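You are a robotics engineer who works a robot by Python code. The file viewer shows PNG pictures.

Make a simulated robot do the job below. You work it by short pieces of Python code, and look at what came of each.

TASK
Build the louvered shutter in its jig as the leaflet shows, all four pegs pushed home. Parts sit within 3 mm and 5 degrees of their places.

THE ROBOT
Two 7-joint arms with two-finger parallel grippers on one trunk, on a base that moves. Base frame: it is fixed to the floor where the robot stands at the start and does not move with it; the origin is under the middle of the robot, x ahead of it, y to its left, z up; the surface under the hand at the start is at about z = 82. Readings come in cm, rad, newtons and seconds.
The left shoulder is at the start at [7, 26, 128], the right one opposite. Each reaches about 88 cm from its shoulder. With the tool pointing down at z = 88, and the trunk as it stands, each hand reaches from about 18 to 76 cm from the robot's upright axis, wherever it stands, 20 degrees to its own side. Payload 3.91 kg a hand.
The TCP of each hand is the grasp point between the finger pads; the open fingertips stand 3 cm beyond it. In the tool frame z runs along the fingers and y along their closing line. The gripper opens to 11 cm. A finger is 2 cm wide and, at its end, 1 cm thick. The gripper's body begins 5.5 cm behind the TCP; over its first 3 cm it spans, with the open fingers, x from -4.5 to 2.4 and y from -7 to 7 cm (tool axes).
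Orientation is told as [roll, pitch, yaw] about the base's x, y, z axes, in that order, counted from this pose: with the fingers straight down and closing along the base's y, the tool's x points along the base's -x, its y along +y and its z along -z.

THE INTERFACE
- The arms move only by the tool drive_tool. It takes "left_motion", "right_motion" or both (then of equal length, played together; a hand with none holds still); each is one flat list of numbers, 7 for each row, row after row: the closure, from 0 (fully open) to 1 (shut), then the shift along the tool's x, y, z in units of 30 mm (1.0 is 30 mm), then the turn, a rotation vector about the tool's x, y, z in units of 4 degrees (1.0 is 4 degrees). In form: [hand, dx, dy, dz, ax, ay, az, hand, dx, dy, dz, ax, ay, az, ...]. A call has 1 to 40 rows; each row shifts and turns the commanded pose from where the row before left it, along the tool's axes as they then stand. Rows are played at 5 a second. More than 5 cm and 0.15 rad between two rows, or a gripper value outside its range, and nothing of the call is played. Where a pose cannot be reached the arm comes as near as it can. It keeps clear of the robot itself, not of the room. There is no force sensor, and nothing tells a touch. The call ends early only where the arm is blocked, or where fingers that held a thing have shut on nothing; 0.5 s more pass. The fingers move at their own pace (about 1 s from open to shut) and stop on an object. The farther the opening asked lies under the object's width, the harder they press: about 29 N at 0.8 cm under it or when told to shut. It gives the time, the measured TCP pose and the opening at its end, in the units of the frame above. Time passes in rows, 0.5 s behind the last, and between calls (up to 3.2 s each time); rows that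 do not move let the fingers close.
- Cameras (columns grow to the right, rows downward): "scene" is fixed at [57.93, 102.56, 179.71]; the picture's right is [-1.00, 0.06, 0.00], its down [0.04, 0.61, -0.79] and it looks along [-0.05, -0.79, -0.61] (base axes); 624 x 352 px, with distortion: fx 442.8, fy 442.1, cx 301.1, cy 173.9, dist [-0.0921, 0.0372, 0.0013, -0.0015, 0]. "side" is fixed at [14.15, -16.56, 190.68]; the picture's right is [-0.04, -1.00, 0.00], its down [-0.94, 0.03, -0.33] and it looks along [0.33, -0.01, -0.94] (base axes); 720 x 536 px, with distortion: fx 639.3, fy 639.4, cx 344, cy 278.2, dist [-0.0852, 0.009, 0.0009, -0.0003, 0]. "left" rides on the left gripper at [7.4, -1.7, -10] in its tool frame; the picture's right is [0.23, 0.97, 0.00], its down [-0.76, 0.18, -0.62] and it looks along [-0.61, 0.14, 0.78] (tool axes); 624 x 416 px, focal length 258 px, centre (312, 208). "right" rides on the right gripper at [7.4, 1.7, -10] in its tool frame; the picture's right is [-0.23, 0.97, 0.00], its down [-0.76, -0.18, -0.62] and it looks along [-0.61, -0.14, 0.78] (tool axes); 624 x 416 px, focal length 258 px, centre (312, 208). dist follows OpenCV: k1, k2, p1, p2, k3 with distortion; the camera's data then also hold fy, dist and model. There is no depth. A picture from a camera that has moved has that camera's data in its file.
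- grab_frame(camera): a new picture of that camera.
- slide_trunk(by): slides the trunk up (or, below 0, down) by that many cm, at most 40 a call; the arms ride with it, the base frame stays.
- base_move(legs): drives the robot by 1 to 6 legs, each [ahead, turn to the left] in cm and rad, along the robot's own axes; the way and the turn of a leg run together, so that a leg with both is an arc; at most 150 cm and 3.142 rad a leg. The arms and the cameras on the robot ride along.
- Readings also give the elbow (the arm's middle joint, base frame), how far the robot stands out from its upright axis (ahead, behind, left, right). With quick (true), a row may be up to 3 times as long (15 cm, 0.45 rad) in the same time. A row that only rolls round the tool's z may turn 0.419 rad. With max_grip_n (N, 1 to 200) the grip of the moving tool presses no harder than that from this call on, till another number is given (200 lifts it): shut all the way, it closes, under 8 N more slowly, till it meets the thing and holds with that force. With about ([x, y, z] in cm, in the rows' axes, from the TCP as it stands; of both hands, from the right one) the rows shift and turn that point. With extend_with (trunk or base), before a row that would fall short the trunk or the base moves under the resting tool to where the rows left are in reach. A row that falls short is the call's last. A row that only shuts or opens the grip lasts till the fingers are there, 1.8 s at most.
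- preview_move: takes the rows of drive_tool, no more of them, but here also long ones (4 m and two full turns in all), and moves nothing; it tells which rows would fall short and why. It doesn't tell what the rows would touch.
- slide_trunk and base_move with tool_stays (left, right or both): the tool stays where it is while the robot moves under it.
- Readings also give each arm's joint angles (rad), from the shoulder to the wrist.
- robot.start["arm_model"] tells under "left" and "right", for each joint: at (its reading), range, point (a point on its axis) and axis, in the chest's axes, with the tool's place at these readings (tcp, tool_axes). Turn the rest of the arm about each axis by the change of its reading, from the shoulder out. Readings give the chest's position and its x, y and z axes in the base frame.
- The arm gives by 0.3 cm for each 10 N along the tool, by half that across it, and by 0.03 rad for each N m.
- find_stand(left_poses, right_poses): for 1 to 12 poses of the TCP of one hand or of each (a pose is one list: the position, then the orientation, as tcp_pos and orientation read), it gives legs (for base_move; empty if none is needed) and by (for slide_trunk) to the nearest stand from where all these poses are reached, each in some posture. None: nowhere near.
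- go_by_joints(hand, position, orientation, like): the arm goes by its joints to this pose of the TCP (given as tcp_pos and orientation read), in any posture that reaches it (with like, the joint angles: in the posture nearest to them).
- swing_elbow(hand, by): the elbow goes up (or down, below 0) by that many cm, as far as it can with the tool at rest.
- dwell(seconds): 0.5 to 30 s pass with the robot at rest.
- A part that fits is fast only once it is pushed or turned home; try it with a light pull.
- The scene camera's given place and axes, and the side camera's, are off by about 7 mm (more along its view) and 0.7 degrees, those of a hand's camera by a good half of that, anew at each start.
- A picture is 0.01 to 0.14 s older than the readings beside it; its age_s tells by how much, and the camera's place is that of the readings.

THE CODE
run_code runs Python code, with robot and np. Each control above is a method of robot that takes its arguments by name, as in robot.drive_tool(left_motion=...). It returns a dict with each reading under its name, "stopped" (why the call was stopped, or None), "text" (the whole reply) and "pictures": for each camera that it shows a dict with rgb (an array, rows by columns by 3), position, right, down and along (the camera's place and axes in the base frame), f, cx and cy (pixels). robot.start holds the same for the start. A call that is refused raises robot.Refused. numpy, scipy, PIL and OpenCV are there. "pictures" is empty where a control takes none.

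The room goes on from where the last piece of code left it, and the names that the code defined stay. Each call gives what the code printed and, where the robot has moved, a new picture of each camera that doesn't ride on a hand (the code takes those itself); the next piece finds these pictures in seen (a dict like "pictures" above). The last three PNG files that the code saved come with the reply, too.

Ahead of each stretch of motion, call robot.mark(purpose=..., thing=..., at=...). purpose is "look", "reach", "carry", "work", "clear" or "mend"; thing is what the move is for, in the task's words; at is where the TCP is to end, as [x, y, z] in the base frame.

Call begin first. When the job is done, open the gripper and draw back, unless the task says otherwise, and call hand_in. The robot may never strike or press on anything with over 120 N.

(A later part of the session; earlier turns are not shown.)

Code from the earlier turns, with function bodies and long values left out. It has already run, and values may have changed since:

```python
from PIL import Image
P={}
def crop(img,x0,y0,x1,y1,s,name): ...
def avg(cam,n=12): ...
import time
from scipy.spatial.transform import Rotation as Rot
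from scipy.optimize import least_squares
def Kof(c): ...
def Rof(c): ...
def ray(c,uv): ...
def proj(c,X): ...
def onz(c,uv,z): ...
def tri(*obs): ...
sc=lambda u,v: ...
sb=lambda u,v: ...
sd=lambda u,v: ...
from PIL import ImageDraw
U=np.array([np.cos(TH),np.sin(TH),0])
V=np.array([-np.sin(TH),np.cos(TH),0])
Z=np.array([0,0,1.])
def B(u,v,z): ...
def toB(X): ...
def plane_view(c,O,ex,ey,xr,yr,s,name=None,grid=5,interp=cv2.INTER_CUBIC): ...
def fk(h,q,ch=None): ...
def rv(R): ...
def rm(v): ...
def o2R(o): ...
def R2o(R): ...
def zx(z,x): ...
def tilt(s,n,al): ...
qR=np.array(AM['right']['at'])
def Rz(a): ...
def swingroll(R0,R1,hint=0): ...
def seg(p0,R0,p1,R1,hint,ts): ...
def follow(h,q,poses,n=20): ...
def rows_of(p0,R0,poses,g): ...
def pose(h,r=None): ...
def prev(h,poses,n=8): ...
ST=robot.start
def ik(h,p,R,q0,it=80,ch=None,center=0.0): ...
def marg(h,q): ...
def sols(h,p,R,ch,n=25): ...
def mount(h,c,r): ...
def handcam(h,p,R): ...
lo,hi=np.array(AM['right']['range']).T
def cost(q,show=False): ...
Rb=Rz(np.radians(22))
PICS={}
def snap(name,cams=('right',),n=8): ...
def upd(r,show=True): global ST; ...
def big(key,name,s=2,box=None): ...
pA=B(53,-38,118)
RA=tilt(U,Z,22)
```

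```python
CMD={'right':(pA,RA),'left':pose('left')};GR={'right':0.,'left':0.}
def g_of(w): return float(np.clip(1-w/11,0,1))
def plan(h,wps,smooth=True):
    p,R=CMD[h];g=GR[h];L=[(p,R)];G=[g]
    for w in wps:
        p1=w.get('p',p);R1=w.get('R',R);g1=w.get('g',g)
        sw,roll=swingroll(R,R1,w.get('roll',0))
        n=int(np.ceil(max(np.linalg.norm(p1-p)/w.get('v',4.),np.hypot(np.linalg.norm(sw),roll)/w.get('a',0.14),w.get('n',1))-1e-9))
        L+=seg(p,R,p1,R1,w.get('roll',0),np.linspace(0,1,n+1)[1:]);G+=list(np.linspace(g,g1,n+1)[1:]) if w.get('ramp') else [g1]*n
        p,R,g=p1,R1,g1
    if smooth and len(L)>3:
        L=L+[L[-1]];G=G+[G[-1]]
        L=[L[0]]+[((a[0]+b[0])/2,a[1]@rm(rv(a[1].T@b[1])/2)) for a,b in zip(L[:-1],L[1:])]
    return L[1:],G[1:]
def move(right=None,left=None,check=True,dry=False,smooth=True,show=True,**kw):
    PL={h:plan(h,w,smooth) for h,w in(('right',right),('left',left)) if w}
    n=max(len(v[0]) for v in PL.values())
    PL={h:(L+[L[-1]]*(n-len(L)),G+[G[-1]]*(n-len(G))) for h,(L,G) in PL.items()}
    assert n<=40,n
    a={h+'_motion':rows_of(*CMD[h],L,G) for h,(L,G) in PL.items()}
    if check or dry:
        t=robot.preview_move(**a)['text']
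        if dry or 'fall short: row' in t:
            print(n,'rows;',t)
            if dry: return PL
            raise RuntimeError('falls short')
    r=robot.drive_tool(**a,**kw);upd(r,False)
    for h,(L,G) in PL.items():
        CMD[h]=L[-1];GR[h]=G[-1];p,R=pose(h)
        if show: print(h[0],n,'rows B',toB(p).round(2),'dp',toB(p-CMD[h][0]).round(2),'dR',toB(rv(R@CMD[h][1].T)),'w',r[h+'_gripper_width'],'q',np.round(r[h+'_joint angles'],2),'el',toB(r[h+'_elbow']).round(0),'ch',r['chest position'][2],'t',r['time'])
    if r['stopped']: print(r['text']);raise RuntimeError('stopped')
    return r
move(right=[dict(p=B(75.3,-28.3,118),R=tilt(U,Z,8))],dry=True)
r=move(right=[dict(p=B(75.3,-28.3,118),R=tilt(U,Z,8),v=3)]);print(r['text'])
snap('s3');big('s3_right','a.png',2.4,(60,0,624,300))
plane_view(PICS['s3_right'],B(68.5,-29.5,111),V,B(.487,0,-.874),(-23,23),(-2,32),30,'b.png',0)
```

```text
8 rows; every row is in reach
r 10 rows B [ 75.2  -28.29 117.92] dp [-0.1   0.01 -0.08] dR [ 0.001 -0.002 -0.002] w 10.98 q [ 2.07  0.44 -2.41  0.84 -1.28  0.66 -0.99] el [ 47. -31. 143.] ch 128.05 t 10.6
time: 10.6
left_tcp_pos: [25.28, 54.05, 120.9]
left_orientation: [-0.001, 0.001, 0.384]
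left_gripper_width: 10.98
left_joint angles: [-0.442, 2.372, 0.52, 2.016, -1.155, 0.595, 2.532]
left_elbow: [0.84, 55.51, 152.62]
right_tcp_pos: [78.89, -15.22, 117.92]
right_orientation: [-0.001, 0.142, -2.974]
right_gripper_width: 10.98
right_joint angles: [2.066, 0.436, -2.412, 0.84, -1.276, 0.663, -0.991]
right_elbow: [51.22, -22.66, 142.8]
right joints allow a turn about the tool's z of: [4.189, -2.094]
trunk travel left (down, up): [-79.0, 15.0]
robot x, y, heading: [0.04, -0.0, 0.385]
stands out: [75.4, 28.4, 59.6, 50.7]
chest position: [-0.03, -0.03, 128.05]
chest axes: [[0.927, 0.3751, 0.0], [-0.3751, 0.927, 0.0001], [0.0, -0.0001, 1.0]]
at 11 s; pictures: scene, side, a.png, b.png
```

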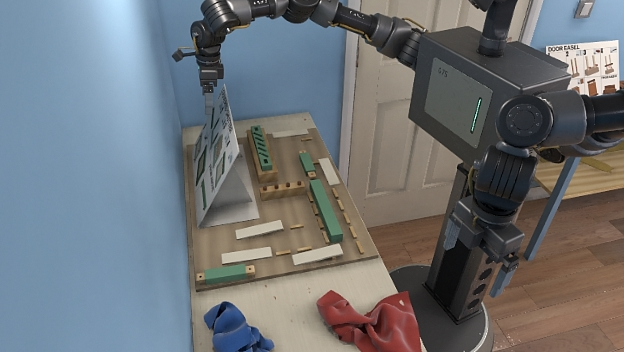

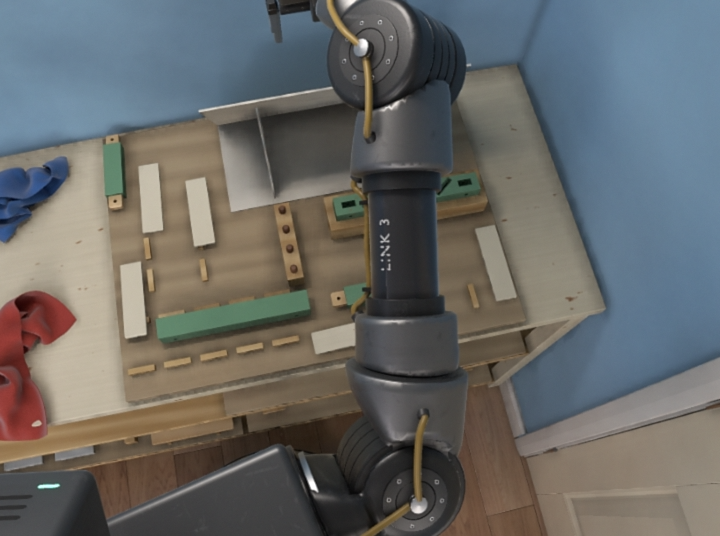

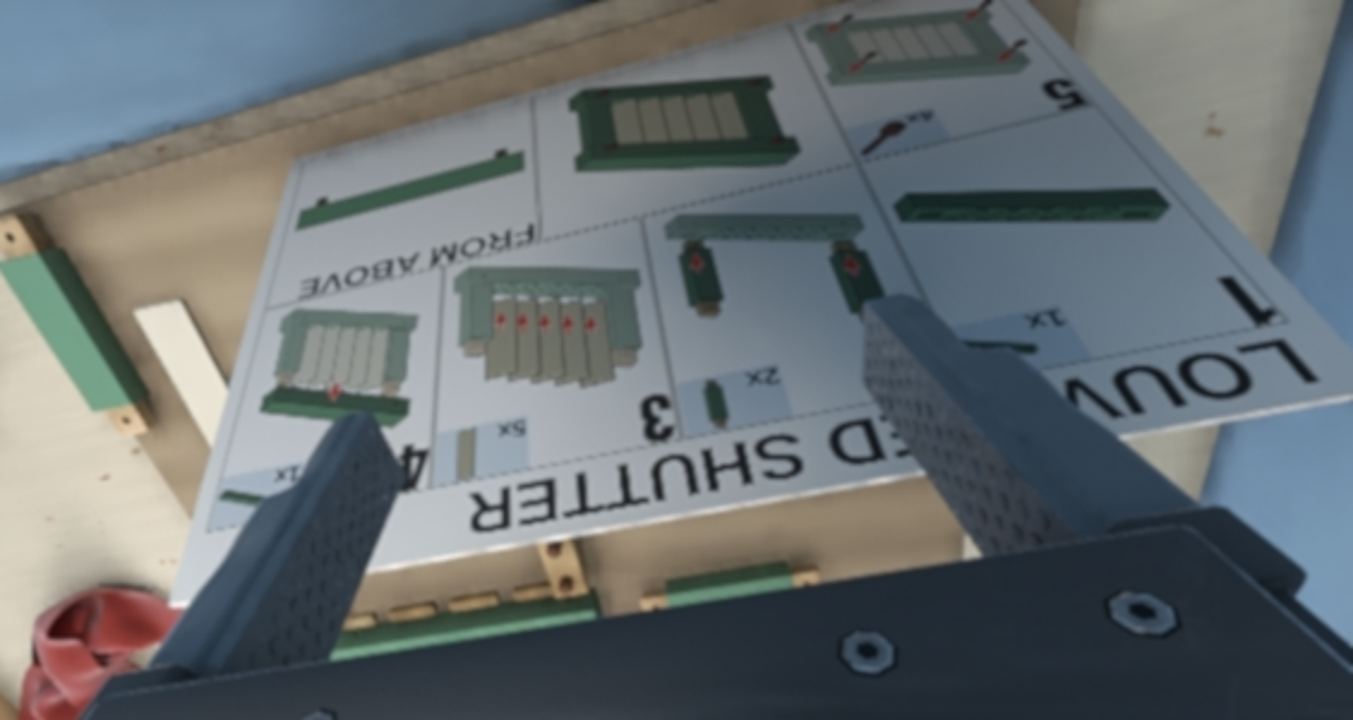

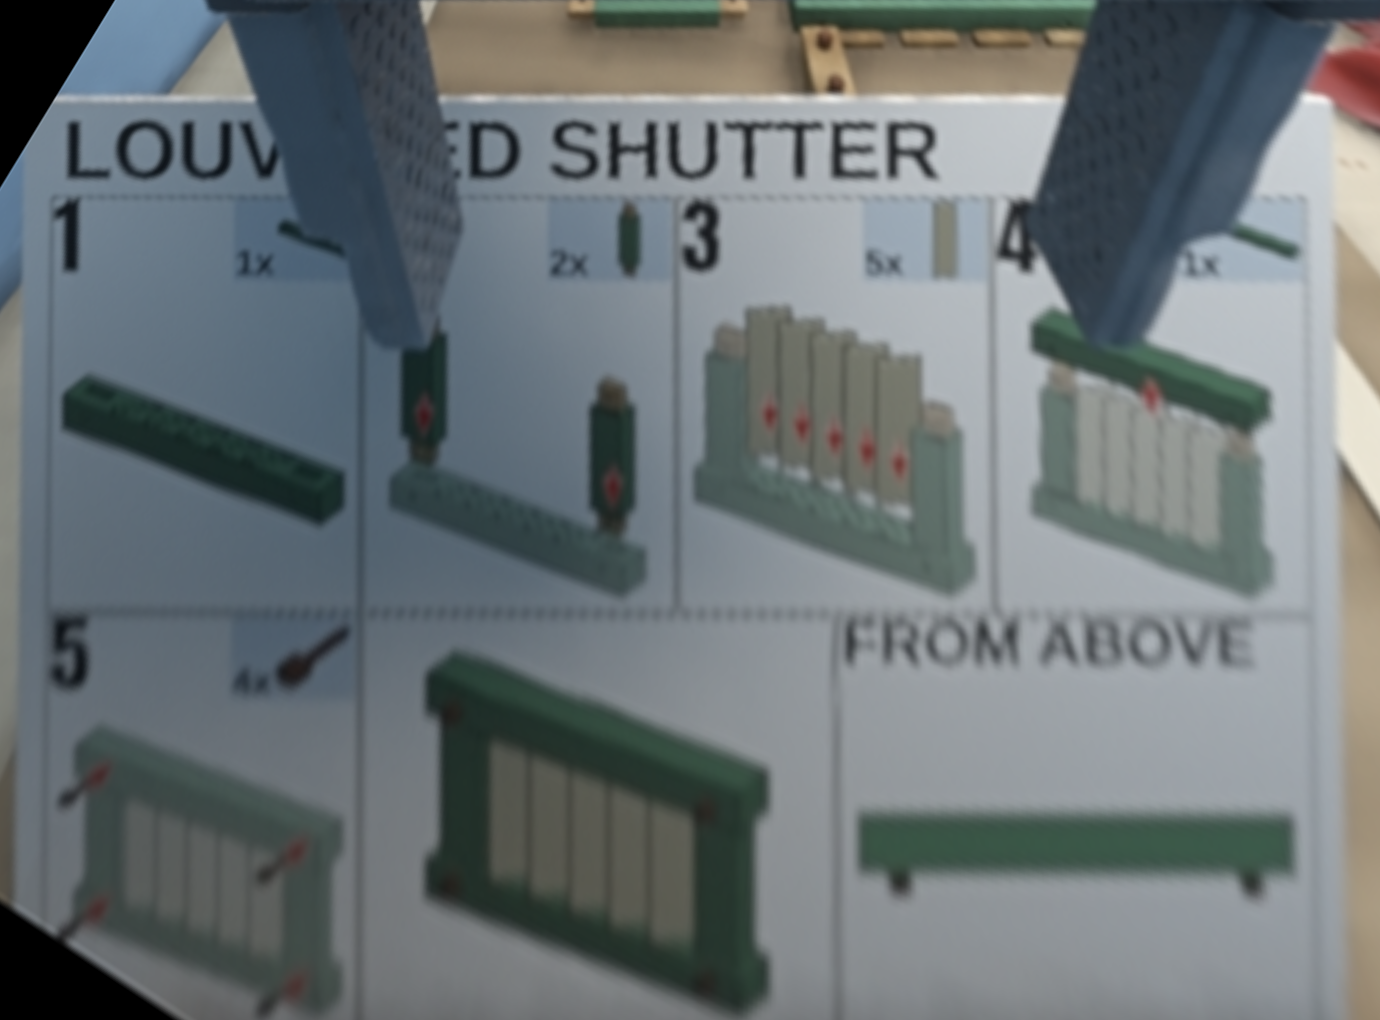

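```python
def stack(ims,name,vert=True):
    W=max(i.size[0] for i in ims) if vert else sum(i.size[0] for i in ims);H=sum(i.size[1] for i in ims) if vert else max(i.size[1] for i in ims)
    o=Image.new('RGB',(W,H));k=0
    for i in ims:
        o.paste(i,(0,k) if vert else (k,0));k+=i.size[1] if vert else i.size[0]
    if name:o.save(name)
    return o
stack([plane_view(PICS[k],B(0,0,91.3),V,U,(-24,-56),(63,54),42,None,1) for k in('s0_side','s1_right','s2_right')],'a.png')
stack([plane_view(PICS[k],B(0,0,86.5),V,U,(-16,-44),(48,34),36,None,1) for k in('s0_side','s0_right','s2_right')],'b.png')
stack([Image.fromarray(PICS['s1_left']['rgb']).crop((0,0,100,220)).resize((600,1320),Image.BICUBIC),Image.fromarray(PICS['s0_left']['rgb']).crop((80,0,230,220)).resize((900,1320),Image.BICUBIC)],'c.png',False)
```

```text
at 11 s; pictures: a.png, b.png, c.png
```

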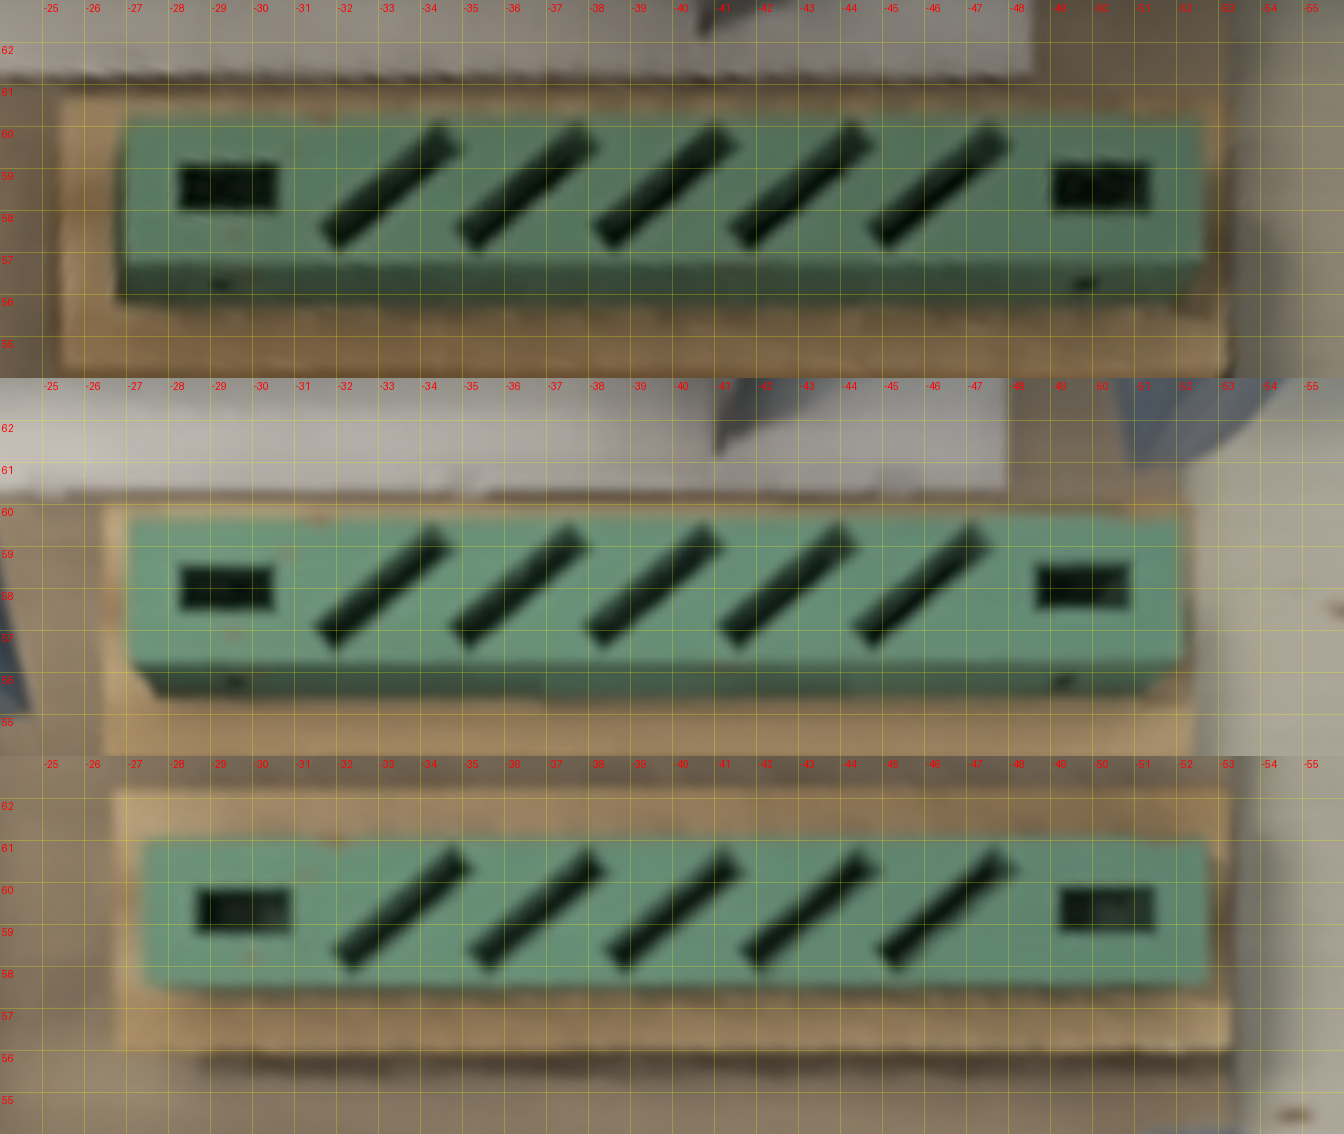

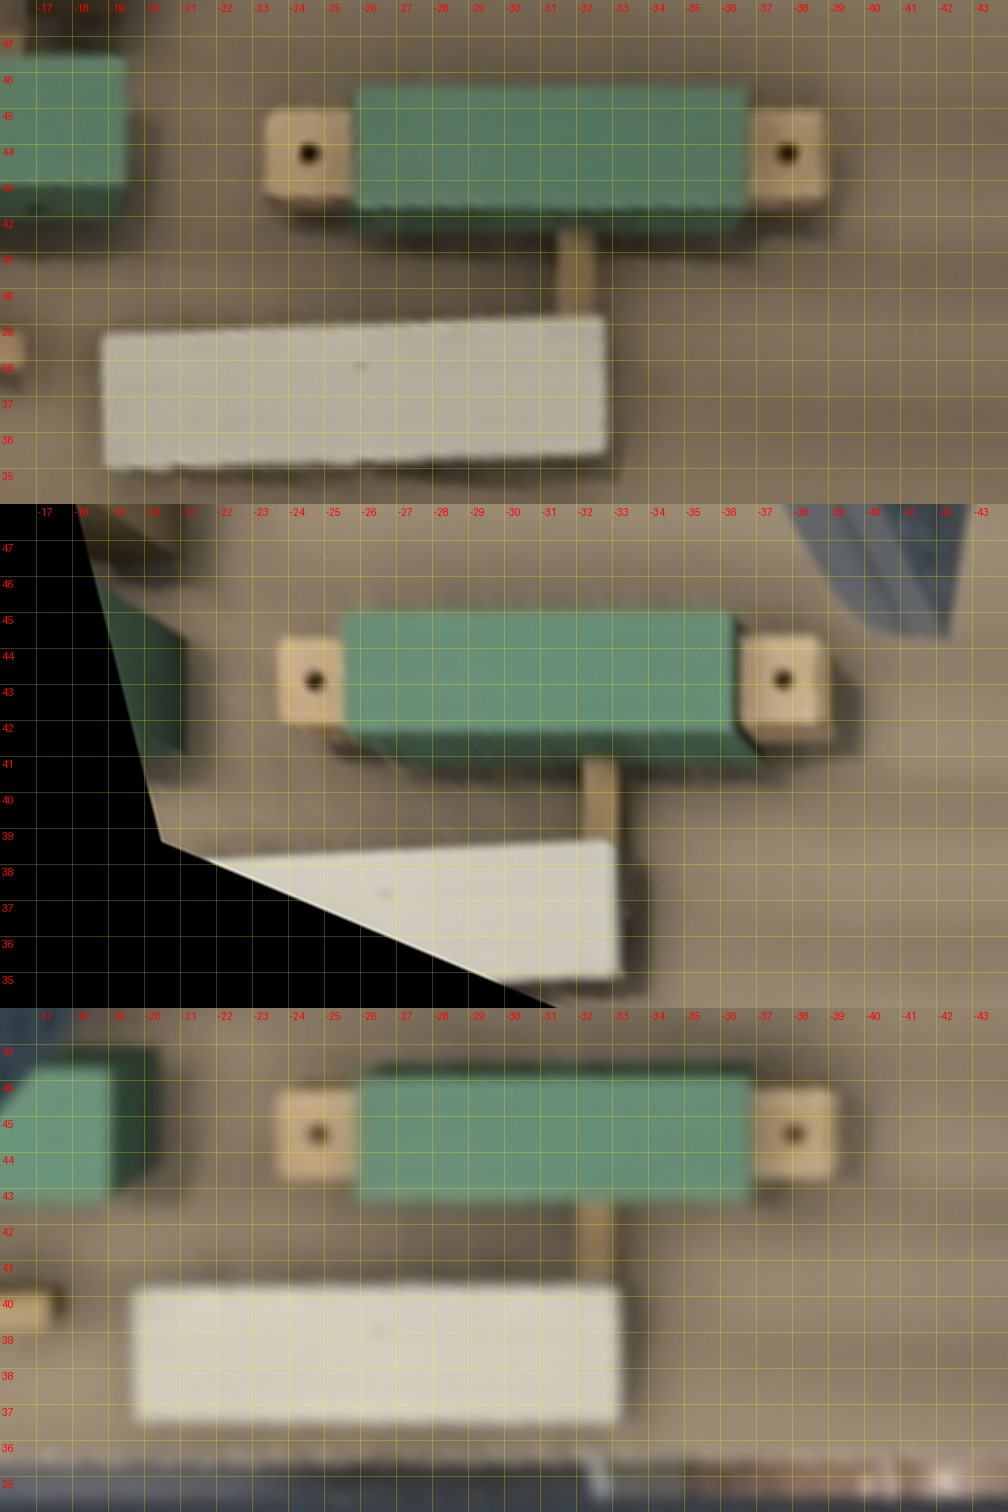

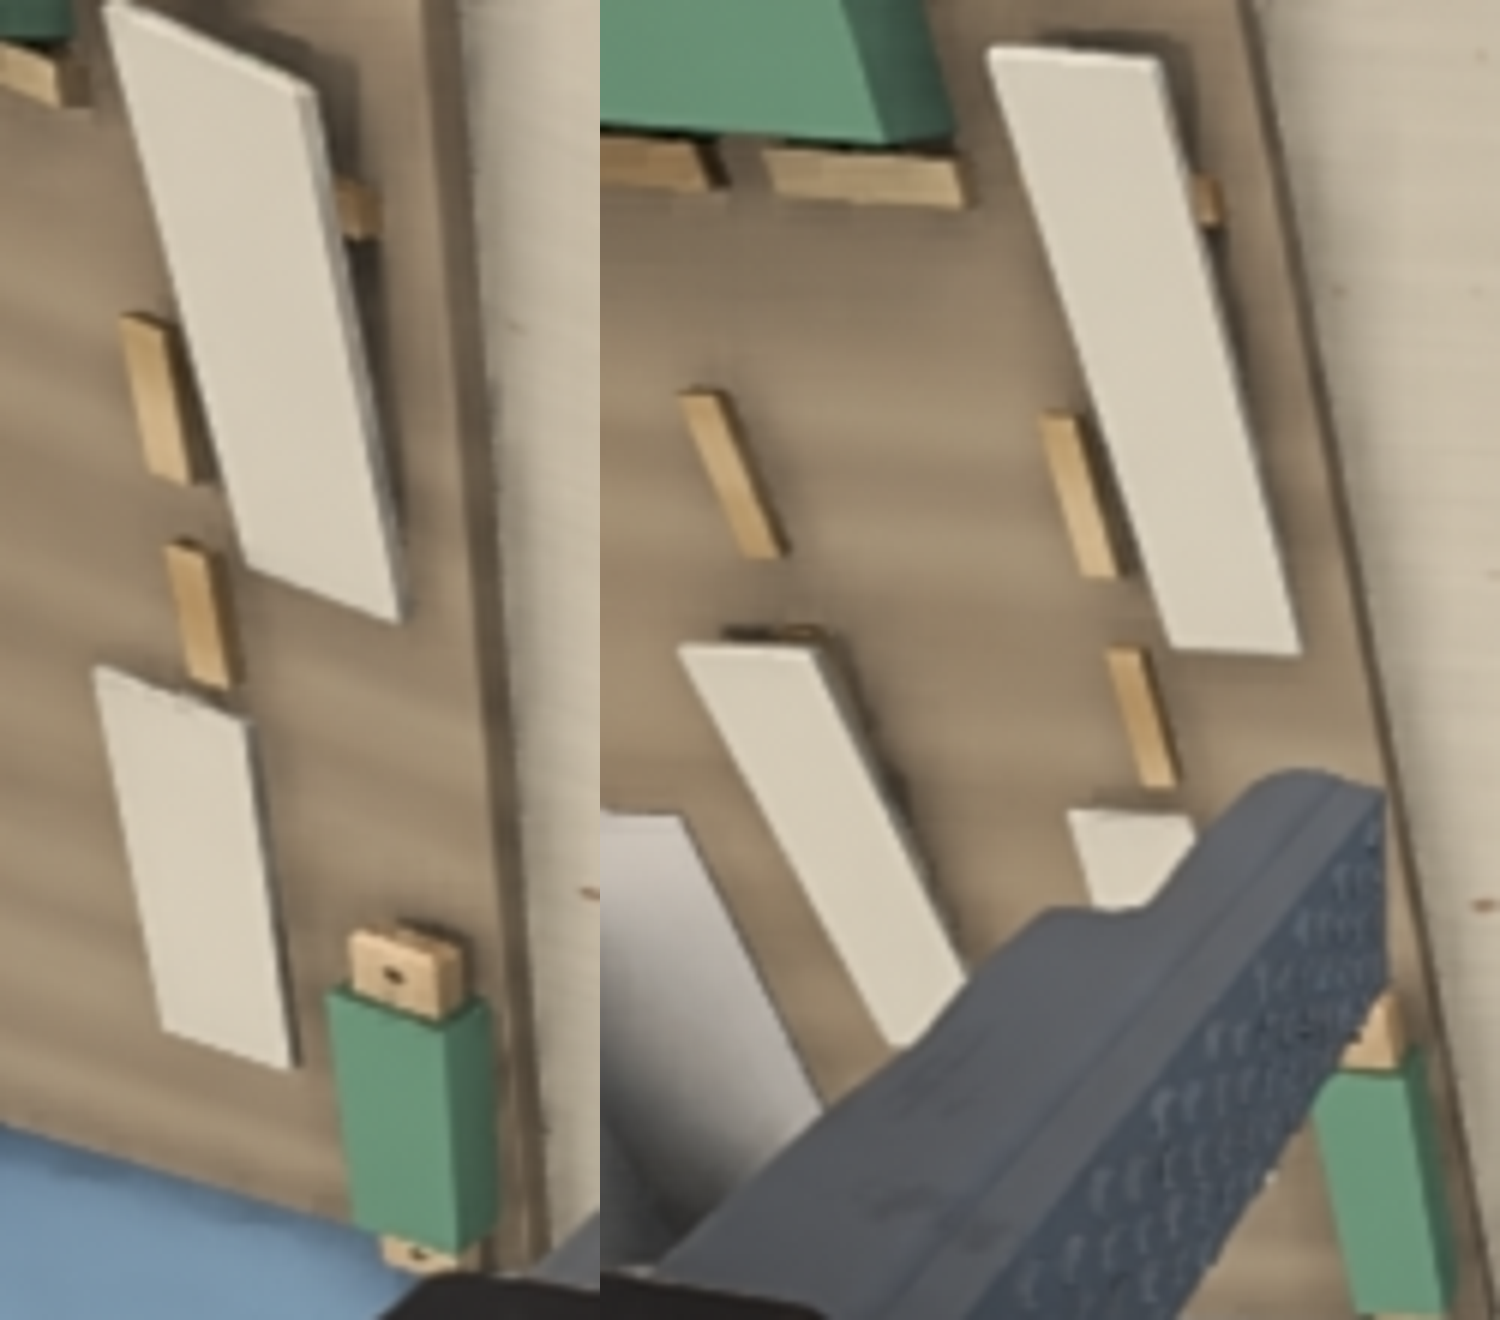

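```python
BM=np.c_[U,V,Z]
PAR={};PRI={};BASE={}
def addp(k,v,s,m=None): PAR[k]=np.array(v,float);PRI[k]=(np.array(v if m is None else m,float),np.ones(len(v))*np.array(s,float))
NOM={}
for h,sg in(('right',1),('left',-1)):
    Ms=[PICS[k]['tcp'][1].T@Rof(PICS[k]) for k in PICS if k.endswith(h)]
    NOM[h]=(np.array([7.4,1.73*sg,-10.02]),Rot.from_matrix(Ms).mean().as_matrix());addp('m_'+h,np.zeros(6),[.4]*3+[.008]*3)
for c in('side','scene'): addp('m_'+c,np.zeros(6),[1.]*3+[.015]*3)
def regpose(s,h,tcp=None):
    k=s+'_'+h
    if k in PICS:
        d=PICS[k];p,R=d['tcp'];R2=Rof(d)@NOM[h][1].T;R=Rot.from_matrix([R,R2]).mean().as_matrix();p=(p+d['position']-R@NOM[h][0])/2
    else: p,R=tcp
    BASE['t_'+k]=(p,R);addp('t_'+k,np.zeros(6),[.05]*3+[.0012]*3)
for k in PICS:
    if PICS[k]['cam'] in NOM: regpose(*k.split('_'))
def getpose(k,Pv=None):
    x=(Pv or PAR)[k];p,R=BASE[k];return p+R@x[:3],R@rm(x[3:])
def CAM(k,Pv=None):
    Pv=Pv or PAR;d=PICS[k];c=d['cam'];x=Pv['m_'+c]
    if c in NOM:
        p,R=getpose('t_'+k,Pv);pos=p+R@(NOM[c][0]+x[:3]);Rc=R@NOM[c][1]@rm(x[3:])
    else:
        if 'R0' not in d:d['R0']=Rof(d)
        pos=d['position']+x[:3];Rc=d['R0']@rm(x[3:])
    o=dict(d);o.update(position=pos,right=Rc[:,0],down=Rc[:,1],along=Rc[:,2]);return o
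def camkeys(k):
    c=PICS[k]['cam'];return ['m_'+c]+(['t_'+k] if c in NOM else [])
def solve(groups,iters=3,fixed=()):
    keys=sorted({k for g in groups for k in g[0]}-set(fixed));off={};n=0
    for k in keys: off[k]=n;n+=len(PAR[k])
    for it in range(iters):
        H=np.zeros((n,n));b=np.zeros(n)
        for k in keys:
            m,s=PRI[k];i=np.arange(off[k],off[k]+len(m));H[i,i]+=1/s**2;b[i]+=(m-PAR[k])/s**2
        for ks,f,wt in groups:
            r=f(PAR);J=[];idx=[]
            for k in dict.fromkeys(ks):
                if k not in off: continue
                for j in range(len(PAR[k])):
                    PAR[k][j]+=1e-5;J.append((f(PAR)-r)/1e-5);PAR[k][j]-=1e-5;idx.append(off[k]+j)
            if not idx: continue
            J=np.array(J).T;w=wt(r);H[np.ix_(idx,idx)]+=J.T@(J*w[:,None]);b[idx]-=J.T@(w*r)
        dx=np.linalg.solve(H,b)
        for k in keys: PAR[k]=PAR[k]+dx[off[k]:off[k]+len(PAR[k])]
    sd_=np.sqrt(np.diag(np.linalg.inv(H)));return {k:sd_[off[k]:off[k]+len(PAR[k])] for k in keys}
h2=lambda u,v:(u/2,v/2)
OB={'s1_right':dict(mR=h2(437,304),mL=h2(756,299),hR=h2(623,9),hL=h2(868,5),ln=h2(1205,394),Efr=h2(363,174),Efl=h2(420,174),bR=h2(474,337)),
's2_right':dict(mL=h2(528,243),mR=h2(819,173),hL=h2(534,425),hR=h2(678,398),ln=h2(63,215),bL=h2(306,232),bR=h2(790,105),Efl=h2(822,267),Enl=h2(839,427),Enr=h2(884,421),Afr=h2(119,106),Anr=h2(186,276)),
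's0_right':dict(hR=h2(909,211),hL=h2(1138,123),mR=h2(788,461),Enl=h2(691,207),Enr=h2(640,225),Efl=h2(740,364),Efr=h2(696,378)),
's3_right':dict(lf=(60+10/2.4,237/2.4),ln=(60+126/2.4,421/2.4),hR=(60+804/2.4,578/2.4),Afr=(60+180/2.4,299/2.4)),
's1_left':dict(ln=(393/6,974/6),lf=(421/6,1253/6),Anr=(95/6,666/6),Afr=(163/6,1030/6),Cfr=(247/6,568/6)),
's0_left':dict(Anr=(158,811/6),Cnr=(145,47/6),Cfr=(80+572/6,108),lf=h2(431,443)),
's0_side':dict(mL=sd(354,333)[1],mR=sd(876,237)[1],hL=sd(309,757)[1],hR=sd(648,690)[1],lf=sb(99,133)[1],ln=sb(113,410)[1],Efl=sd(923,444)[1],Efr=sd(1011,427)[1],Enl=sd(1018,769)[1],Enr=sd(1108,751)[1],bL=sb(636,459)[1],bR=sd(817,184)[1],Afr=sb(305,239)[1],Anr=sb(329,540)[1],Cfr=sb(229,681)[1],Cnr=sb(255,1010)[1]),
's0_scene':dict(lf=sc(152,1033)[1],ln=sc(399,995)[1],hL=sc(709,521)[1],mL=sc(480,455)[1],mR=sc(431,294)[1],bL=sc(446,738)[1],Afr=sc(258,920)[1],Anr=sc(503,884)[1],Cfr=sc(611,927)[1],Cnr=sc(848,868)[1])}
G0=[]
for n in sorted({n for o in OB.values() for n in o}):
    addp('p_'+n,tri(*[(PICS[k],o[n]) for k,o in OB.items() if n in o])[0],50)
    for k,o in OB.items():
        if n in o: G0.append((camkeys(k)+['p_'+n],(lambda Pv,k=k,n=n,uv=o[n]:proj(CAM(k,Pv),Pv['p_'+n])[0]-uv),lambda r:1/.35**2/(1+(r/.8)**2)))
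SD=solve(G0,15)
print('rms',np.sqrt(np.mean([g[1](PAR)**2 for g in G0])))
for k in SD: print(k,toB(PAR[k]) if k[0]=='p' else PAR[k],SD[k])
```

```text
rms 0.25359489591836104
m_left [-0.025  0.07  -0.151  0.001 -0.002  0.002] [0.249 0.246 0.287 0.004 0.004 0.003]
m_right [-0.48  -0.362  0.158  0.     0.002  0.001] [0.114 0.073 0.253 0.003 0.002 0.002]
m_scene [ 0.469  0.311 -0.087 -0.007  0.001  0.007] [0.653 0.456 0.598 0.004 0.004 0.005]
m_side [-0.323  0.813 -0.142  0.002  0.006 -0.001] [0.461 0.391 0.395 0.004 0.003 0.002]
p_Afr [77.82   3.638 84.189] [0.12  0.134 0.273]
p_Anr [63.7    4.202 84.237] [0.112 0.121 0.266]
p_Cfr [58.404  8.812 84.225] [0.123 0.127 0.269]
p_Cnr [44.309  8.872 85.416] [0.128 0.132 0.28 ]
p_Efl [ 52.384 -51.567  84.284] [0.083 0.059 0.303]
p_Efr [ 52.425 -55.487  84.084] [0.104 0.074 0.315]
p_Enl [ 38.311 -51.408  84.464] [0.08  0.067 0.303]
p_Enr [ 38.164 -55.143  84.466] [0.085 0.075 0.306]
p_bL [64.766 -8.611 84.121] [0.097 0.102 0.28 ]
p_bR [ 64.684 -50.37   84.542] [0.133 0.08  0.375]
p_hL [ 43.971 -24.462  85.415] [0.062 0.066 0.28 ]
p_hR [ 43.979 -37.861  85.444] [0.06  0.048 0.284]
p_lf [84.107 11.657 85.411] [0.141 0.16  0.277]
p_ln [70.735 12.047 85.475] [0.129 0.138 0.266]
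p_mL [ 59.013 -29.372  90.166] [0.068 0.059 0.283]
p_mR [ 58.994 -50.348  90.288] [0.086 0.054 0.291]
t_s0_left [-0.014  0.01   0.009 -0.    -0.    -0.   ] [0.048 0.048 0.049 0.001 0.001 0.001]
t_s0_right [-0.005 -0.021  0.021  0.     0.     0.   ] [0.046 0.046 0.044 0.001 0.001 0.001]
t_s1_left [ 0.013 -0.009 -0.011  0.     0.     0.   ] [0.048 0.048 0.049 0.001 0.001 0.001]
t_s1_right [-0.001  0.02   0.004 -0.     0.    -0.   ] [0.046 0.046 0.041 0.001 0.001 0.001]
t_s2_right [ 0.002 -0.012  0.011 -0.     0.     0.   ] [0.047 0.046 0.043 0.001 0.001 0.001]
t_s3_right [-0.004  0.008 -0.033 -0.    -0.001  0.   ] [0.048 0.046 0.046 0.001 0.001 0.001]
at 11 s; pictures: none, as the robot has not moved
```

```python
from scipy.ndimage import map_coordinates, gaussian_filter1d
I3=np.eye(3)
def boxe(c,h,skip=()):
    c=np.array(c,float);E=[]
    for a in range(3):
        b,d=[i for i in range(3) if i!=a]
        for s in(-1,1):
            for t in(-1,1):
                if (b,s) in skip or (d,t) in skip: continue
                m=c+s*h[b]*I3[b]+t*h[d]*I3[d];E.append((m-h[a]*I3[a],m+h[a]*I3[a],s*I3[b],t*I3[d]))
    return E
def recte(c,a,b,n):
    P_=[c+a+b,c+a-b,c-a-b,c-a+b];return [(P_[i],P_[(i+1)%4],n,n) for i in range(4)]
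# each model: edges, occluding boxes, holes (centre, normal)
def m_stileU(d): 
    c=[0,0,-d[2]/2];h=d[:3]/2
    return boxe(c,h),[(c,h)],[]
def m_stileL(d):
    w,l,hv,mp,mx,my,pt,an,sl,sw,jw,jl,jh,hz=d
    E=boxe([0,0,-hv/2],[w/2,l/2,hv/2])+boxe([0,0,-hv-jh/2],[jw/2,jl/2,jh/2],skip=[(2,-1)])
    for s in(-1,1): E+=recte(np.array([0,s*mp,0]),I3[0]*mx/2,I3[1]*my/2,I3[2])
    a=np.array([np.sin(an),-np.cos(an),0]);b=np.array([np.cos(an),np.sin(an),0])
    for k in range(-2,3): E+=recte(np.array([0,k*pt,0]),a*sl/2,b*sw/2,I3[2])
    return E,[([0,0,-hv/2],[w/2,l/2,hv/2]),([0,0,-hv-jh/2],[jw/2,jl/2,jh/2])],[(np.array([-w/2,s*mp,-hz]),-I3[0]) for s in(-1,1)]
def m_rail(d):
    bl,bw,bt,tl,tw,tt,hp=d;E=boxe([0,0,0],d[:3]/2);Bx=[([0,0,0],d[:3]/2)]
    for s in(-1,1):
        c=[s*(bl+tl)/2,0,0];Bx.append((c,d[3:6]/2))
    return E,Bx,[(np.array([s*hp,0,t*tt/2]),t*I3[2]) for s in(-1,1) for t in(-1,1)]
def m_box(d): return boxe([0,0,0],d/2),[([0,0,0],d/2)],[]
def m_top(d): return boxe([0,0,-d[2]/2],d/2,skip=[(2,-1)]),[([0,0,-d[2]/2],d/2)],[]
KIND=dict(stileU=m_stileU,stileL=m_stileL,rail=m_rail,slat=m_box,holder=m_top,bearer=m_top)
addp('d_stileU',[3.6,26,3.6],.3);addp('d_stileL',[3.6,26,2.3,10.5,1.2,2.4,3.3,np.radians(40),3.9,.65,6.6,29,4.2,1.2],[.3]*7+[.05]+[.3]*6)
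addp('d_rail',[11,3.4,2.4,2.3,2.4,1.1,6.7],[.2,.2,.3,.1,.1,.15,.1]);addp('d_slat',[14.1,3.75,.5],[.2,.1,.1]);addp('d_holder',[14.3,2.7,3.2],.4);addp('d_bearer',[4.3,.9,.9],.3)
OBJ={}
def addo(n,kind,p,R,s=(.5,.5,.5,.03,.03,.03),parent=None):
    BASE['o_'+n]=(np.array(p,float),R);addp('o_'+n,np.zeros(6),s);OBJ[n]=(kind,parent)
FL=(.5,.5,.5,.001,.001,.03)
addo('low','stileL',B(59,-39.86,90.22),BM,FL);addo('up','stileU',B(44.55,-6.5,87.3),BM,FL)
addo('rL','rail',B(77.42,11.85,84.9),BM@Rz(-.029),FL);addo('rR','rail',B(43.97,-31.16,84.9),BM@Rz(np.pi/2),FL)
addo('A','slat',B(70.8,5.8,83.95),BM@Rz(-.04),FL);addo('E','slat',B(45.3,-53.4,84),BM@Rz(-.01),FL)
addo('B','slat',B(65.9,-3.2,84.5),BM@rm([0,.08,0]));addo('C','slat',B(51.35,10.7,84.6),BM@Rz(-.005)@rm([0,.09,0]));addo('D','slat',B(37.55,-25.9,84.5),BM@Rz(np.pi/2+.01)@rm([0,.08,0]))
addo('hold','holder',B(55.65,-18,87),BM,FL)
VIS={k:['low','up','rL','rR','A','B','C','D','E','hold'] for k in PICS}
def opose(n,k=None,Pv=None):
    p,R=getpose('o_'+n,Pv);par=OBJ[n][1]
    if par and k:
        p0,R0_=getpose('t_'+k.split('_')[0]+'_'+par,Pv);return p0+R0_@p,R0_@R
    return p,R
def hit(o,X,p,R,h):
    a=(o-p)@R;d=(X-o)@R;d=np.where(abs(d)<1e-9,1e-9,d);t1=(-h-a)/d;t2=(h-a)/d
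    tn=np.minimum(t1,t2).max(1);tf=np.maximum(t1,t2).min(1);return (tn<tf)&(tn<1)&(tf>0)
def occluders(k):
    O=[]
    for n in VIS[k]:
        p,R=opose(n,k)
        for c,h in KIND[OBJ[n][0]](PAR['d_'+OBJ[n][0]])[1]: O.append((n,p+R@np.array(c),R,np.array(h)))
    O.append(('leaf',B(76.2,-29.5,97),np.c_[B(.487,0,-.874),V,B(.874,0,.487)],np.array([15.5,21.6,.5])))
    for h in NOM:
        tk='t_'+k.split('_')[0]+'_'+h
        if tk in PAR:
            p,R=getpose(tk);w=WID.get(tk,11)
            for c,hh in [([0,s*(w/2+.55),1.5],[1.0,.55,1.55]) for s in(-1,1)]+[([0,s*(w/2+.9),-2.5],[1.0,.9,3.4]) for s in(-1,1)]+[([-1,0,-9],[3.5,7.3,3.9]),([0,0,-22],[4.5,5,10])]+([([8,0,-11.5],[2.5,4,2])] if PICS[k]['cam']!=h else []):
                O.append(('g',p+R@np.array(c),R,np.array(hh)))
    return O
WID={}
def visible(o,X,O,n,m):
    v=np.ones(len(X),bool)
    for nn,p,R,h in O: v&=~hit(o,X,p,R,h+(-.02 if nn==n else m))
    return v
def samp(img,uv): return np.stack([map_coordinates(img[...,c],[uv[...,1]-.5,uv[...,0]-.5],order=3,prefilter=False,mode='nearest') for c in range(3)],-1)
def measure(k,n,rad=2.0,O=None):
    c=CAM(k);kind=OBJ[n][0];E,_,Hs=KIND[kind](PAR['d_'+kind]);p,R=opose(n,k);o=c['position'];img=PICS[k].setdefault('fl',PICS[k]['rgb'].astype(np.float32));Hh,Ww=img.shape[:2]
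    O=O or occluders(k);S=[];mg=1.5*np.linalg.norm(p-o)/c['f']
    for i,(a,b,n1,n2) in enumerate(E):
        A_,B_=p+R@a,p+R@b
        if min((A_-o)@c['along'],(B_-o)@c['along'])<2: continue
        f1,f2=(R@n1)@(o-A_)>0,(R@n2)@(o-A_)>0
        if not(f1 or f2): continue
        ab=proj(c,[A_,B_]);Ln=np.linalg.norm(ab[1]-ab[0])
        if Ln<5 or Ln>3000: continue
        t=np.linspace(2.4/Ln,1-2.4/Ln,max(1,int((Ln-2)/3)));X=A_+t[:,None]*(B_-A_);uv=proj(c,X)
        ok=visible(o,X,O,n,mg)&(uv[:,0]>4)&(uv[:,0]<Ww-4)&(uv[:,1]>4)&(uv[:,1]<Hh-4)
        S.append((i,t[ok],uv[ok],(ab[1]-ab[0])/Ln,ab,f1 and f2 and n1@n2<.5))
    M=[]
    for i,t,uv,tg,ab,inner in S:
        if not len(t): continue
        nr=np.array([-tg[1],tg[0]]);near=np.full(len(t),99.)
        for j,_,_,tg2,ab2,_ in S:
            if j!=i and abs(tg@tg2)>.97:
                s=np.clip((uv-ab2[0])@tg2,0,np.linalg.norm(ab2[1]-ab2[0]));near=np.minimum(near,np.linalg.norm(uv-ab2[0]-s[:,None]*tg2,axis=1))
        ss=np.arange(-rad-.5,rad+.51,.25)
        pr=samp(img,uv[:,None,None]+ss[None,:,None,None]*nr+np.array([-1.,0,1])[None,None,:,None]*tg).mean(2)
        g=np.linalg.norm(np.gradient(pr,.25,axis=1),axis=2)
        for m in range(len(t)):
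            j=np.argmax(g[m]*np.exp(-(ss/(1.5*rad))**2/2))
            while 0<j<len(ss)-1 and max(g[m,j-1],g[m,j+1])>g[m,j]: j+=1 if g[m,j+1]>g[m,j-1] else -1
            if j<2 or j>len(ss)-3 or g[m,j]<7: continue
            y0,y1,y2=g[m,j-1:j+2];s=ss[j]+.25*.5*(y0-y2)/(y0-2*y1+y2-1e-9)
            M.append((i,t[m],*(uv[m]+s*nr),*nr,min(1,g[m,j]/14)*(1 if near[m]>3.5 else (.3 if near[m]<.8 else .06))))
    HM=[]
    for i,(hc,hn) in enumerate(Hs):
        X=p+R@hc;dv=o-X;dist=np.linalg.norm(dv)
        if (R@hn)@dv/dist<.2 or (X-o)@c['along']<3: continue
        e1=R@np.roll(hn,1);e2=R@np.roll(hn,2)
        if not visible(o,np.array([X+.35*e for e in(e1,-e1,e2,-e2)]),O,n,mg/2).all(): continue
        uv=proj(c,X)[0]
        if not(7<uv[0]<Ww-7 and 7<uv[1]<Hh-7): continue
        gx,gy=np.meshgrid(*[np.linspace(-.6,.6,21)]*2);mk=gx**2+gy**2<.37;dl=proj(c,X+gx[mk][:,None]*e1+gy[mk][:,None]*e2)-uv;u0=uv.copy()
        for _ in range(5):
            l=samp(img,uv+dl).mean(1);bg=np.percentile(l,70);w=np.clip(bg-l-.3*(bg-l.min()),0,None);uv=uv+(w@dl)/(w.sum()+1e-9)
        if bg-l.min()>8 and np.linalg.norm(uv-u0)<rad+1.5: HM.append((i,*uv))
    return np.array(M).reshape(-1,7),np.array(HM).reshape(-1,3)
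_mc={}
def model(kind,d):
    key=(kind,d.tobytes())
    if key not in _mc:
        if len(_mc)>3000:_mc.clear()
        E,_,Hs=KIND[kind](d.copy());_mc[key]=(np.array([e[0] for e in E]),np.array([e[1] for e in E]),np.array([h[0] for h in Hs]).reshape(-1,3))
    return _mc[key]
MEAS={}
def group(k,n):
    M,HM=MEAS[k,n];kind,par=OBJ[n];ei=M[:,0].astype(int);hi_=HM[:,0].astype(int)
    def f(Pv):
        A_,B_,Hc=model(kind,Pv['d_'+kind]);p,R=opose(n,k,Pv)
        uv=proj(CAM(k,Pv),p+np.r_[A_[ei]+M[:,1:2]*(B_[ei]-A_[ei]),Hc[hi_]]@R.T)
        return np.r_[((uv[:len(M)]-M[:,2:4])*M[:,4:6]).sum(1),(uv[len(M):]-HM[:,1:]).ravel()]
    cnt=np.bincount(ei,minlength=1)[ei];w0=np.r_[M[:,6]/(.15**2+.15**2*cnt/2),np.full(2*len(HM),1/.2**2)]*(.4 if PICS[k]['cam']=='scene' else 1)
    return (camkeys(k)+['o_'+n,'d_'+kind]+(['t_'+k.split('_')[0]+'_'+par] if par else []),f,lambda r:w0/(1+(r/.5)**2))
def remeasure(ks,rad=2.0,only=None):
    for k in ks:
        O=occluders(k)
        for n in VIS[k]:
            if only is None or n in only: MEAS[k,n]=measure(k,n,rad,O)
def groups(ks=None): return [group(k,n) for (k,n),(M,HM) in MEAS.items() if len(M)+len(HM)>2 and (ks is None or k in ks) and n in VIS[k]]
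def overlay(k,name,s=2,box=None,extra=(),dots=True):
    im=PICS[k]['rgb'];box=box or (0,0,im.shape[1],im.shape[0]);I=Image.fromarray(im).crop(box).resize((int((box[2]-box[0])*s),int((box[3]-box[1])*s)),Image.BICUBIC);d=ImageDraw.Draw(I,'RGBA');c=CAM(k);o=c['position'];O=occluders(k)
    T=lambda uv:((uv-np.array(box[:2]))*s)
    for n in VIS[k]:
        p,R=opose(n,k);E,_,Hs=KIND[OBJ[n][0]](PAR['d_'+OBJ[n][0]])
        for a,b,n1,n2 in E:
            X=p+(a+np.linspace(0,1,14)[:,None]*(b-a))@R.T
            if ((X-o)@c['along']).min()<2: continue
            v=visible(o,X,O,n,-.02);uv=T(proj(c,X))
            for i in range(13):
                if v[i] and v[i+1]: d.line(uv[i:i+2].ravel().tolist(),fill=(255,0,0,170))
        if dots and (k,n) in MEAS:
            for uv in T(np.r_[MEAS[k,n][0][:,2:4],MEAS[k,n][1][:,1:]]): d.point(uv.tolist(),fill=(255,255,0))
    for X in extra: d.line(T(proj(c,X)).ravel().tolist(),fill=(0,255,255,200))
    if name:I.save(name)
    return I
def report(ns):
    for n in ns:
        p,R=opose(n);f=(lambda x:x) if OBJ[n][1] else toB;print(n,f(p),'x',f(R[:,0]),'z',f(R[:,2]),'sd',SD.get('o_'+n,np.zeros(3))[:3])
t0=time.time()
for rad in(3,2,1.5):
    remeasure(list(PICS),rad);SD=solve(groups()+(G0 if rad==3 else []),3)
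print(time.time()-t0,np.median(np.abs(np.concatenate([g[1](PAR) for g in groups()]))))
report(OBJ)
for k in SD:
    if k[0] in 'md': print(k,PAR[k],SD[k])
def fing(k):
    p,R=getpose('t_'+k);w=PICS[k]['w'];return [p+np.array([[1,s*w/2,-5],[1,s*w/2,3],[-1,s*w/2,3],[-1,s*w/2,-5]])@R.T for s in(-1,1)]
overlay('s2_right','a.png',2.5,(0,0,600,300),fing('s2_right'));overlay('s0_side','b.png',3.3,(90,120,540,390));overlay('s1_left','c.png',2.5,(0,0,600,300),fing('s1_left'));
```

```text
2.9963245391845703 0.1256386561027081
low [ 59.003 -39.876  90.085] x [1. 0. 0.] z [-0.     0.001  1.   ] sd [0.038 0.032 0.132]
up [44.447 -6.305 86.935] x [ 1.    -0.006  0.   ] z [-0.  0.  1.] sd [0.065 0.064 0.131]
rL [77.459 11.855 84.83 ] x [ 0.999 -0.033  0.   ] z [-0. -0.  1.] sd [0.101 0.097 0.135]
rR [ 43.961 -31.172  84.849] x [ 0.  1. -0.] z [-0.  0.  1.] sd [0.037 0.041 0.132]
A [70.848  5.775 84.195] x [ 0.999 -0.033  0.   ] z [-0. -0.  1.] sd [0.087 0.086 0.134]
E [ 45.241 -53.395  84.232] x [ 1.    -0.005 -0.   ] z [ 0. -0.  1.] sd [0.051 0.043 0.137]
B [65.817 -3.019 84.752] x [ 0.997  0.009 -0.074] z [ 0.074 -0.007  0.997] sd [0.075 0.07  0.131]
C [51.394 10.707 84.788] x [ 0.996 -0.002 -0.087] z [ 0.087 -0.001  0.996] sd [0.089 0.087 0.132]
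D [ 37.469 -25.775  84.517] x [-0.019  0.998 -0.057] z [-0.04   0.056  0.998] sd [0.05  0.055 0.156]
hold [ 55.671 -17.897  87.195] x [ 1.    -0.001 -0.   ] z [ 0. -0.  1.] sd [0.049 0.047 0.132]
d_holder [14.633  2.815  3.192] [0.031 0.014 0.4  ]
d_rail [10.979  3.377  2.227  2.3    2.4    1.204  6.68 ] [0.022 0.011 0.017 0.1   0.1   0.033 0.014]
d_slat [14.184  3.862  0.03 ] [0.026 0.011 0.016]
d_stileL [ 3.632 25.859  2.359 10.511  1.077  2.303  3.298  0.696  3.824  0.762  6.732 28.745  4.202  1.253] [0.017 0.05  0.023 0.021 0.012 0.017 0.007 0.003 0.014 0.007 0.021 0.053 0.3   0.039]
d_stileU [ 3.546 25.995  3.266] [0.014 0.049 0.024]
m_left [-0.117  0.254  0.109  0.001 -0.006 -0.001] [0.184 0.159 0.178 0.003 0.002 0.002]
m_right [-0.495 -0.427  0.219  0.002  0.003  0.002] [0.054 0.04  0.139 0.001 0.001 0.002]
m_scene [ 0.35   0.289  0.02  -0.008  0.001  0.009] [0.368 0.249 0.315 0.002 0.002 0.002]
m_side [-0.171  0.245 -0.197  0.001  0.001 -0.   ] [0.187 0.158 0.217 0.002 0.001 0.002]
at 11 s; pictures: a.png, b.png, c.png
```

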